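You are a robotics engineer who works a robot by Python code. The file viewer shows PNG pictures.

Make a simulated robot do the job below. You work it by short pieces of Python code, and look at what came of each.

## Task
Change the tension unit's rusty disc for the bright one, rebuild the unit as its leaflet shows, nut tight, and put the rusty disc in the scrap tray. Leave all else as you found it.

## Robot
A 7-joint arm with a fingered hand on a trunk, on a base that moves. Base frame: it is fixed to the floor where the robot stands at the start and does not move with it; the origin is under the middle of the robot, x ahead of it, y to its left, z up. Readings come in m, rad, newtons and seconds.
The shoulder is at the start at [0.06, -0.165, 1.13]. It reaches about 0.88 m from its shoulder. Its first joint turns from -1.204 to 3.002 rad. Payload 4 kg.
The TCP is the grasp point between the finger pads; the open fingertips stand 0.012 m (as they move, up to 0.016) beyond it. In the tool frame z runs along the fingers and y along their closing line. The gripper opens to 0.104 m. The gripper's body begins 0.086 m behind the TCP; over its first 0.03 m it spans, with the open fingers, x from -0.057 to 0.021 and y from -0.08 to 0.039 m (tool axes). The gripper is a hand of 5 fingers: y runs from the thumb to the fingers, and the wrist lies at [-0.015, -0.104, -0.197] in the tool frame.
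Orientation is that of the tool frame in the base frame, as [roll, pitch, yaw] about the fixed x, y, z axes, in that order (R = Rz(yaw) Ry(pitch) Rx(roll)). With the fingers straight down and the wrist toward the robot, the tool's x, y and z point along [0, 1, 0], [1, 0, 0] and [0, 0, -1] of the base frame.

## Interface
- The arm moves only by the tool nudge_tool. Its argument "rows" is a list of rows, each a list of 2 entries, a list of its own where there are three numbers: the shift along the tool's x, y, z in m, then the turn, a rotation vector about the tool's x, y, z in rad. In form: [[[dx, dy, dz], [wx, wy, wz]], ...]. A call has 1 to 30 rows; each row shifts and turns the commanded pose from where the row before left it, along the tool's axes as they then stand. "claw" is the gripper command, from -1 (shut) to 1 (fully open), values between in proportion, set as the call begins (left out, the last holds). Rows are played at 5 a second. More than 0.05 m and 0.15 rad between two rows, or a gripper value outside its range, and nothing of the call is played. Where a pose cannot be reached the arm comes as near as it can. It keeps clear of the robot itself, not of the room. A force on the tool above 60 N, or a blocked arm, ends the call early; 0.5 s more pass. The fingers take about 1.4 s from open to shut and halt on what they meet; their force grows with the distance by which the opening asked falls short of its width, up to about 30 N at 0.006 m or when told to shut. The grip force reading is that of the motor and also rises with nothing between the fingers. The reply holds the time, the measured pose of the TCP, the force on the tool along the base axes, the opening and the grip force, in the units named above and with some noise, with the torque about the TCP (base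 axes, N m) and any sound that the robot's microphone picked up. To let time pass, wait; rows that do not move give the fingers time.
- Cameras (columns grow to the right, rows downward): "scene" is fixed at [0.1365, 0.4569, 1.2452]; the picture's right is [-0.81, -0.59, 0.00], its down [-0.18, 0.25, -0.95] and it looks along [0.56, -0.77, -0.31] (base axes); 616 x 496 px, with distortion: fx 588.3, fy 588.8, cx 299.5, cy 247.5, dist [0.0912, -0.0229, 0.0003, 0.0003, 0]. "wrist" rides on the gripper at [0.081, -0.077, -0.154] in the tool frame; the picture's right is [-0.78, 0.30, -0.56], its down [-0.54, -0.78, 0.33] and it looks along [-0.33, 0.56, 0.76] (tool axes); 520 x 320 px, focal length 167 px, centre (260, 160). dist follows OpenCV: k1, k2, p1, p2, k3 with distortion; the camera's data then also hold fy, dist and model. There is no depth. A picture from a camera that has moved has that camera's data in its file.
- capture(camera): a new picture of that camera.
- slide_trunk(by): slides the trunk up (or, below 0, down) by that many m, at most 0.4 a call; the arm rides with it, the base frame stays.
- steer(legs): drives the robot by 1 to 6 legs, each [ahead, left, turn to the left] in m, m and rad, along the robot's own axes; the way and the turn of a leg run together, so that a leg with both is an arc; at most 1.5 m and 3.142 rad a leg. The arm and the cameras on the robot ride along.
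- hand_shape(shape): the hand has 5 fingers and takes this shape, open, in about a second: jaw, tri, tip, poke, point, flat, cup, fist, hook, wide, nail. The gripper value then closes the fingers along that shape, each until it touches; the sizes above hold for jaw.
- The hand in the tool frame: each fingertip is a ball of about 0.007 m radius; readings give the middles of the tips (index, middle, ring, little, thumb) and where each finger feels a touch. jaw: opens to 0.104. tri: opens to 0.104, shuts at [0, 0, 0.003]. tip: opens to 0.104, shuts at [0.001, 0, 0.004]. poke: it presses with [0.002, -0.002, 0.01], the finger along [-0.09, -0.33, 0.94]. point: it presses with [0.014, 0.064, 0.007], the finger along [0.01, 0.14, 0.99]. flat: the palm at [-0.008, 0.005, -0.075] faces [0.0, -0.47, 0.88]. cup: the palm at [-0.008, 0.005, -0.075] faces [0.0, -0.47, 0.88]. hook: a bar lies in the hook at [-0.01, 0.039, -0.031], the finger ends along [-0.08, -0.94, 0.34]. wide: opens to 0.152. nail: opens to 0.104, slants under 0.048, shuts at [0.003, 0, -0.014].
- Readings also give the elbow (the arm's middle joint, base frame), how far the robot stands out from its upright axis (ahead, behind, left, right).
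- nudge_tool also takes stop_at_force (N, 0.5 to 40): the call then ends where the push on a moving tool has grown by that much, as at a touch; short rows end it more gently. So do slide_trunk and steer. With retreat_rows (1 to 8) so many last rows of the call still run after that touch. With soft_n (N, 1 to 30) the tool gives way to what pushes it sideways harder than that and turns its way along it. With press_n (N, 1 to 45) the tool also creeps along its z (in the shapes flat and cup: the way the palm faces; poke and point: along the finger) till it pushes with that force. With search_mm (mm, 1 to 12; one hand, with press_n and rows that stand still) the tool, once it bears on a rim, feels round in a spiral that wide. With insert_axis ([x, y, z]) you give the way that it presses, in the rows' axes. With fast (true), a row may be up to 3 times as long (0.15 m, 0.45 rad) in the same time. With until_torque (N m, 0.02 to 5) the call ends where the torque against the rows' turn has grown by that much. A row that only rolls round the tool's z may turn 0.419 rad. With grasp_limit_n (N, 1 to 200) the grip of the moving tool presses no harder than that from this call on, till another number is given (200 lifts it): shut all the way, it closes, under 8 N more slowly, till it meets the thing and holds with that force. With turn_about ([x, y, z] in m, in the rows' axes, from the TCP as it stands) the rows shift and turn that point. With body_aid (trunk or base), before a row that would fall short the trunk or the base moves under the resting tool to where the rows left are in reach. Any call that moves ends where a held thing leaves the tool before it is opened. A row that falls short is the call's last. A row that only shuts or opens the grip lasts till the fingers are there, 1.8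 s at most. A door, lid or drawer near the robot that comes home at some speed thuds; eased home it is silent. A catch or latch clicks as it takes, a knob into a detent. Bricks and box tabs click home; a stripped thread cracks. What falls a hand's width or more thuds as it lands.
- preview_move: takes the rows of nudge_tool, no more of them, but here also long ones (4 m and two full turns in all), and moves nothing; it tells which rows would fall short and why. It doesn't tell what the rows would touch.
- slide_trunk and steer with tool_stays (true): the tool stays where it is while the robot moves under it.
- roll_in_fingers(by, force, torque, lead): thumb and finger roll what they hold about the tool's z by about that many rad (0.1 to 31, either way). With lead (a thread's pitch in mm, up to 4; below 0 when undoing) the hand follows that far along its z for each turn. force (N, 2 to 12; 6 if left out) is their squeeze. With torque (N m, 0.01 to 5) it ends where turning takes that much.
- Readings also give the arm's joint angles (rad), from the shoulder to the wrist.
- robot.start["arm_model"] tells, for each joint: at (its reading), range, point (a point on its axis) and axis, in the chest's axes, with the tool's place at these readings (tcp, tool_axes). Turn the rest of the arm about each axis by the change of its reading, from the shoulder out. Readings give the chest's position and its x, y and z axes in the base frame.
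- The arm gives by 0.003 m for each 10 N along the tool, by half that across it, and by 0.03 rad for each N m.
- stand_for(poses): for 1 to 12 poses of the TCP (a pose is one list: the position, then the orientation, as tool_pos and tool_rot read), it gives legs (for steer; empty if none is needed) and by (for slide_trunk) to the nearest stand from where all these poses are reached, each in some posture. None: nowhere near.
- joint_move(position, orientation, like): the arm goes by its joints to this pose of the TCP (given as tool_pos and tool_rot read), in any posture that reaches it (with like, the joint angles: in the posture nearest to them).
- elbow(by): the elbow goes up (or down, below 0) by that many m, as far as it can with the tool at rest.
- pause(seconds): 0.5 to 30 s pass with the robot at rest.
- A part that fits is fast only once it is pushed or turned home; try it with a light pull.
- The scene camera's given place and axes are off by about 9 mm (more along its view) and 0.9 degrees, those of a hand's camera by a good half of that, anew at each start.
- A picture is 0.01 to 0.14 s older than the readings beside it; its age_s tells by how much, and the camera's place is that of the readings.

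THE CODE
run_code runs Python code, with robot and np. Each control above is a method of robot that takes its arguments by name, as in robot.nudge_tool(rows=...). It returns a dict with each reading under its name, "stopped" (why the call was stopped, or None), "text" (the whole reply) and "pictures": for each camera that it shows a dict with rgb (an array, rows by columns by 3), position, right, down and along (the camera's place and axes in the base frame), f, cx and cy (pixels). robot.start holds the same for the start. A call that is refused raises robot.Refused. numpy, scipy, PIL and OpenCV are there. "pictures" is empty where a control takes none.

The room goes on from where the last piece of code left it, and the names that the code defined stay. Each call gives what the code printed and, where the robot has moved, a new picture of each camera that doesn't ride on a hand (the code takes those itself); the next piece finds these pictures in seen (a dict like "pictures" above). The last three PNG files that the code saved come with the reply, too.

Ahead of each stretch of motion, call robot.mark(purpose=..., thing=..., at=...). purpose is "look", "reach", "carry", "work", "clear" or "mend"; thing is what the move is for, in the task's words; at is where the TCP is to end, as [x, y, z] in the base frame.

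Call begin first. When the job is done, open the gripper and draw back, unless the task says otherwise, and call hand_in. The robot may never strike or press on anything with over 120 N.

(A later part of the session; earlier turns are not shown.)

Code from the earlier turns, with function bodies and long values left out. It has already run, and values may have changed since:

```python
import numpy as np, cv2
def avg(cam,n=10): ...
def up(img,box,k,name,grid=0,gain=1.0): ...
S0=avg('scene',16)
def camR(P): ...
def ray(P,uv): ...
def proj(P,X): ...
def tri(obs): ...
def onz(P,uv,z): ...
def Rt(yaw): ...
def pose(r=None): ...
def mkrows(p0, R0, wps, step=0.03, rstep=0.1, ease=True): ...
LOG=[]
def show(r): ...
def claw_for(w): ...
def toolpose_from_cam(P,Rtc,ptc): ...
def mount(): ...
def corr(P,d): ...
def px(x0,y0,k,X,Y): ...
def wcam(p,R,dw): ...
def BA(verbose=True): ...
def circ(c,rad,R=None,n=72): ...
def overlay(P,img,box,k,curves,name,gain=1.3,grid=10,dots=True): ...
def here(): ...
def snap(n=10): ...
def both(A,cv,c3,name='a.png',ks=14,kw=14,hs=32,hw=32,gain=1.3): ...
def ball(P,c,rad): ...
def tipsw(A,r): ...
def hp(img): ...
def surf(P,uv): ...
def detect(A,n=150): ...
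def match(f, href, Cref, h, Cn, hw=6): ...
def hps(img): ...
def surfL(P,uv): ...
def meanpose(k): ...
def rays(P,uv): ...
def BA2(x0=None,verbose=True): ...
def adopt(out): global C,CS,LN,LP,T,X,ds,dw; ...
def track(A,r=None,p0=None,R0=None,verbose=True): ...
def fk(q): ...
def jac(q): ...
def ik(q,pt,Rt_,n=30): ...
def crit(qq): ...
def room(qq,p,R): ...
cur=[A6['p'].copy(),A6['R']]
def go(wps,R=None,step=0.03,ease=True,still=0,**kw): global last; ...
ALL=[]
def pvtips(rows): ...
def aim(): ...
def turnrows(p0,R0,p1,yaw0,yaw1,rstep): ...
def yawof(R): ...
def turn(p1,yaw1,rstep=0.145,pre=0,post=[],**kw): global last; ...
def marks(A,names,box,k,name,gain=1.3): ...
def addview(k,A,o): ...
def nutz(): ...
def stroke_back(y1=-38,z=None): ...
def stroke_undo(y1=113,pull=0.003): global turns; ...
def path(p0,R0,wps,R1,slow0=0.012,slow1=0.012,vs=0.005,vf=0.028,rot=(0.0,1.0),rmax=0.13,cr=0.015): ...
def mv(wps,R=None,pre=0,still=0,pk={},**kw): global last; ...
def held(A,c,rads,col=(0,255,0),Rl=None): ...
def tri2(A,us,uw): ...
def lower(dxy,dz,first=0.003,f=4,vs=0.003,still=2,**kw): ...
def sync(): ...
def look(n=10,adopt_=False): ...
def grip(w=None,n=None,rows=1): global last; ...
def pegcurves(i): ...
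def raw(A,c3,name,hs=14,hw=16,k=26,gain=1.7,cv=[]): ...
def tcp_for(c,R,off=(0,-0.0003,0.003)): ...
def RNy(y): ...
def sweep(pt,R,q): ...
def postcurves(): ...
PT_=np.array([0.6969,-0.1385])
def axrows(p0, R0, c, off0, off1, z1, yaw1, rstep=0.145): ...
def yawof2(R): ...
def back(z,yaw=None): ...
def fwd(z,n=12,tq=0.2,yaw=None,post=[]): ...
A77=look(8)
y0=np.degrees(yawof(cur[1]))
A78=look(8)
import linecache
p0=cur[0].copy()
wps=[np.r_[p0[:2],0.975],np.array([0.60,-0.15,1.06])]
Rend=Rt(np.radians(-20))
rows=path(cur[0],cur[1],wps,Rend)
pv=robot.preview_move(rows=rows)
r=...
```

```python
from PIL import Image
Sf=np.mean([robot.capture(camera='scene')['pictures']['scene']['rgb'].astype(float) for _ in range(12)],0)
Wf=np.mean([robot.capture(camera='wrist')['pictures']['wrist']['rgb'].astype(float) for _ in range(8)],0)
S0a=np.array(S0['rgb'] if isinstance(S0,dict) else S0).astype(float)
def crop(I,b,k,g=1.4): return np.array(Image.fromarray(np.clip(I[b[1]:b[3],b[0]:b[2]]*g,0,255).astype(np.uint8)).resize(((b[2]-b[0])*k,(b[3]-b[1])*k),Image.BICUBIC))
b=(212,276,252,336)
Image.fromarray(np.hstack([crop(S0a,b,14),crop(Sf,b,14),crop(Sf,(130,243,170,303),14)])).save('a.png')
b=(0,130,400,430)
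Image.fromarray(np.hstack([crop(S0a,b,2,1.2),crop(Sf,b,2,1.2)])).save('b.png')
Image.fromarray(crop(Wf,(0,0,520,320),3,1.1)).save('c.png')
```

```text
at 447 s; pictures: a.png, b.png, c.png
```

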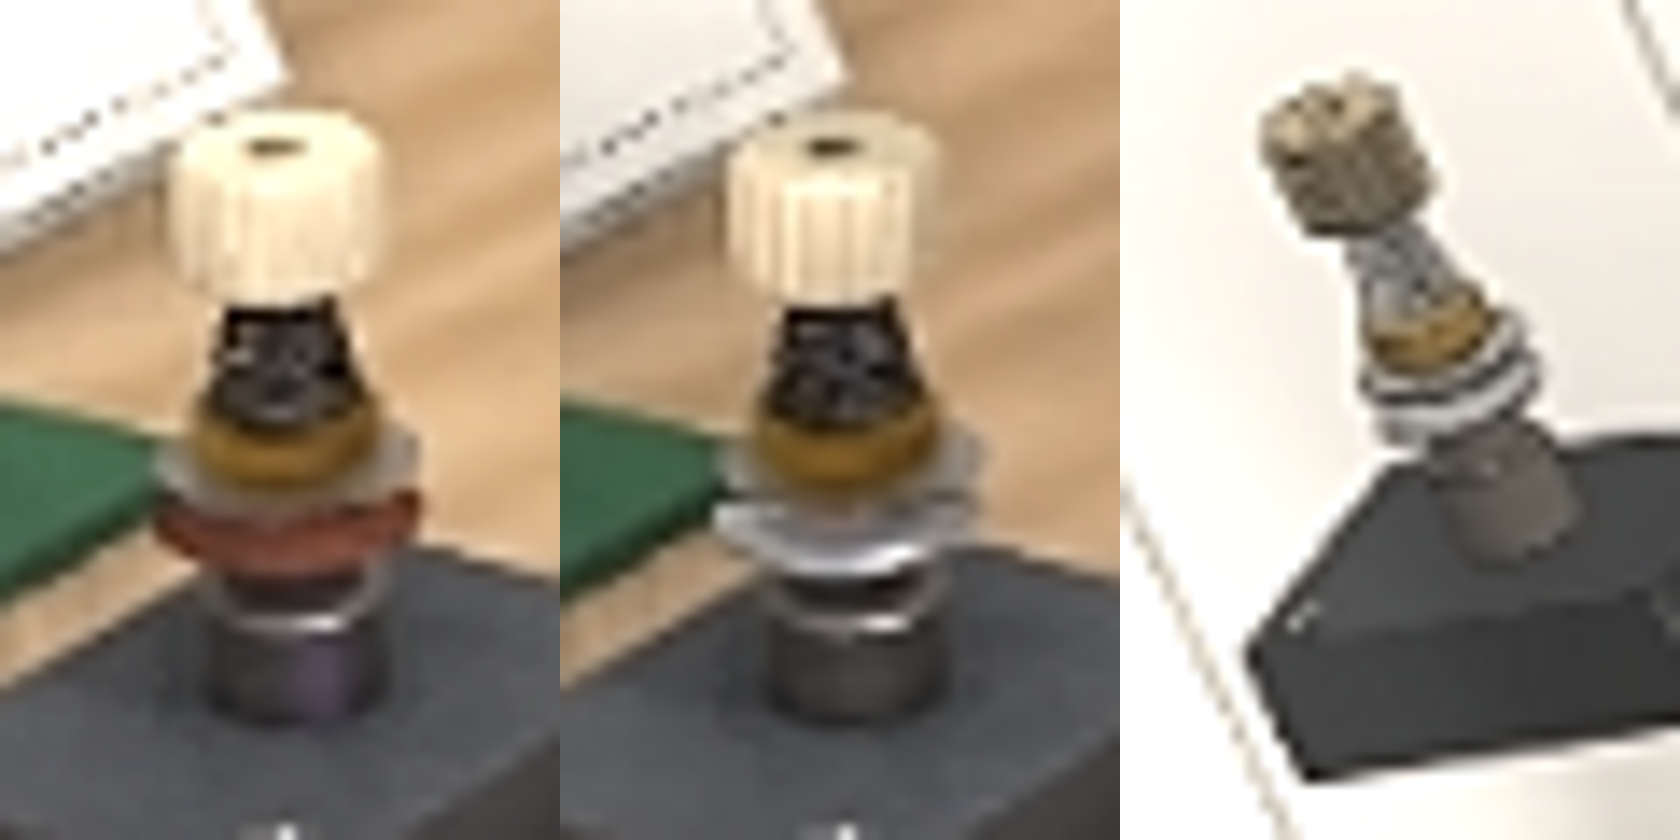

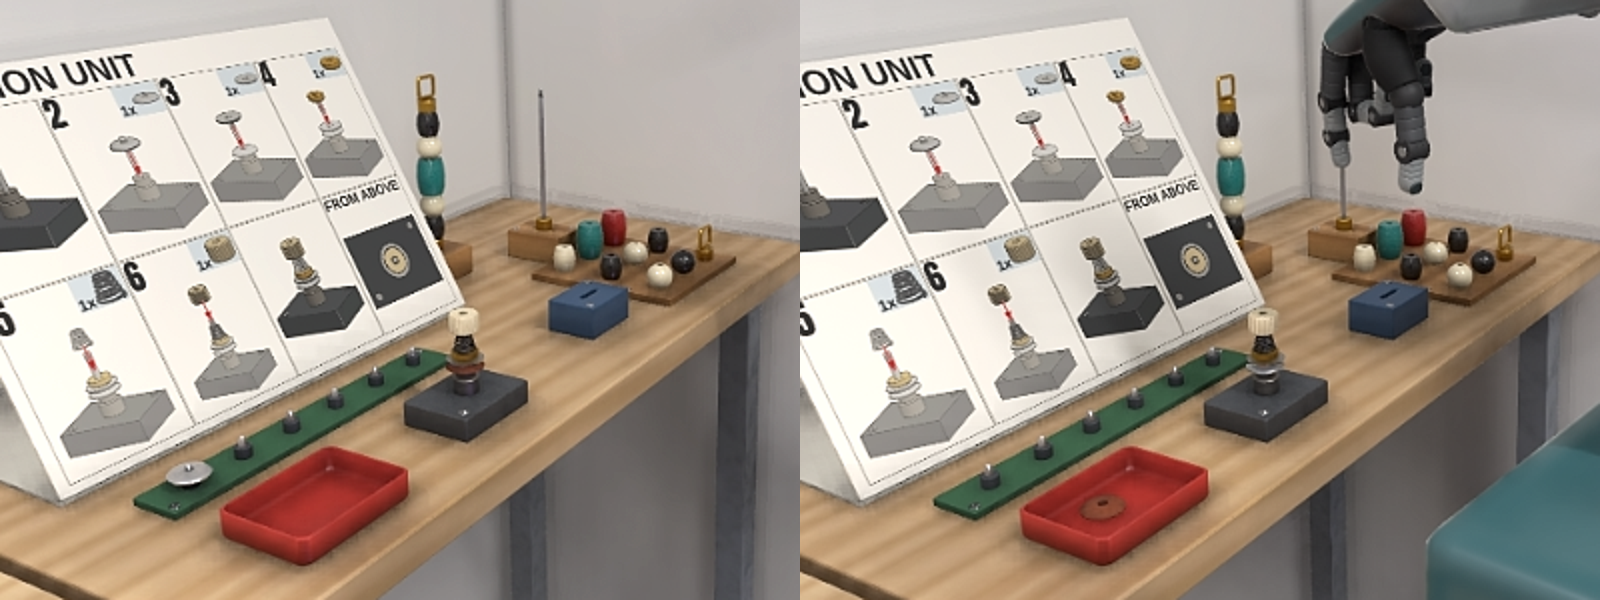

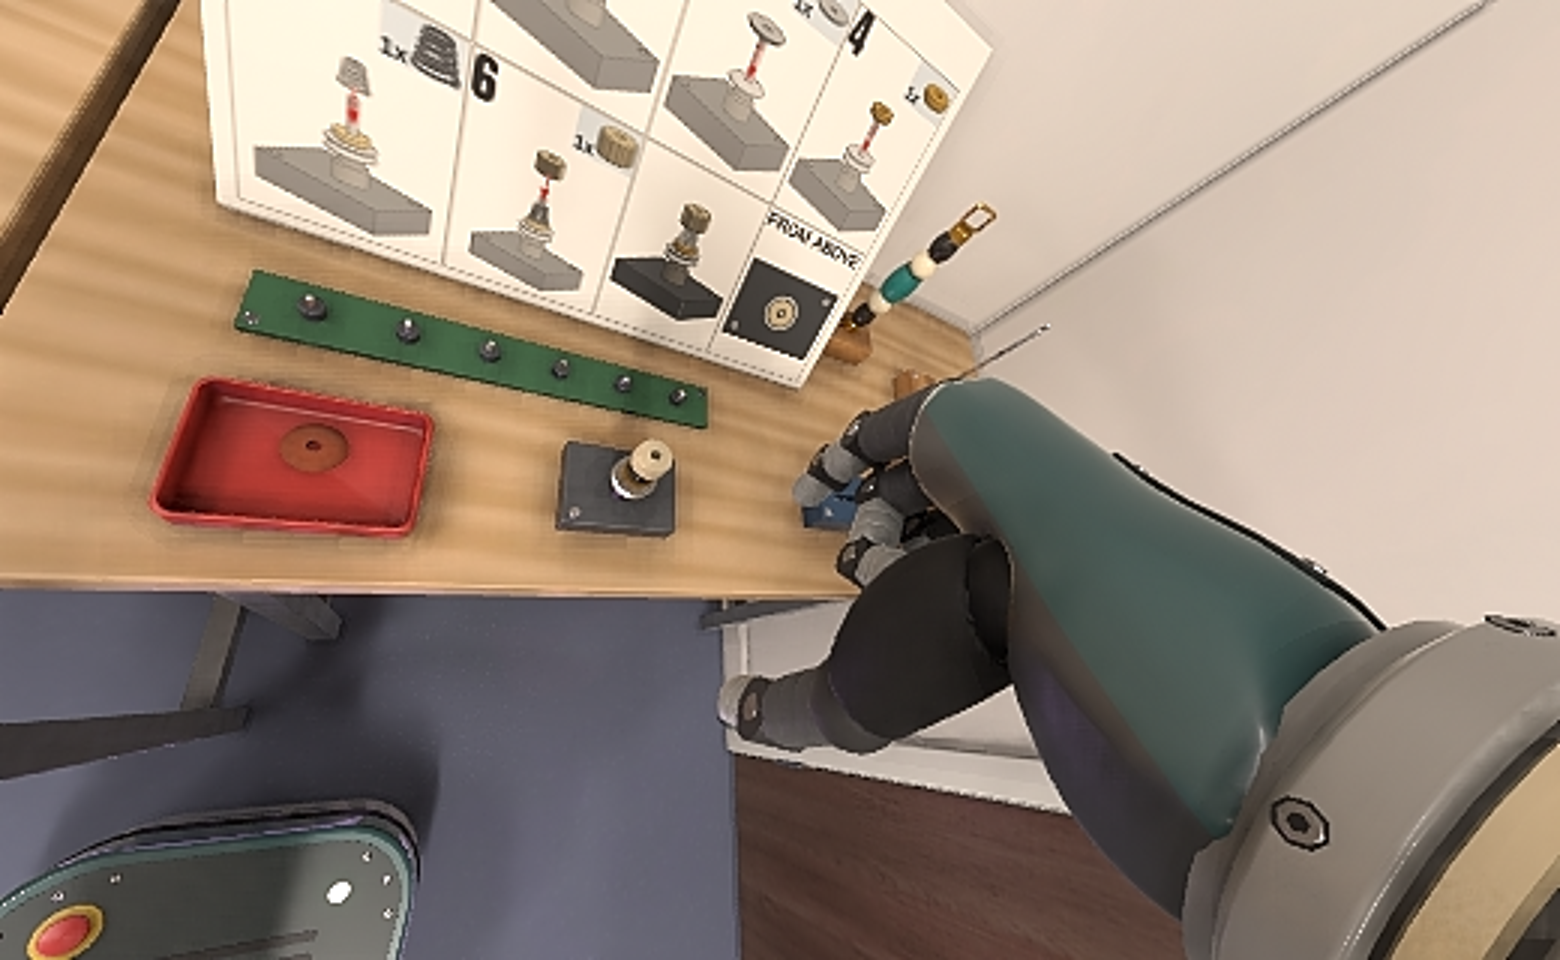

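Request:
hand_in()

```text
Handed in.
```

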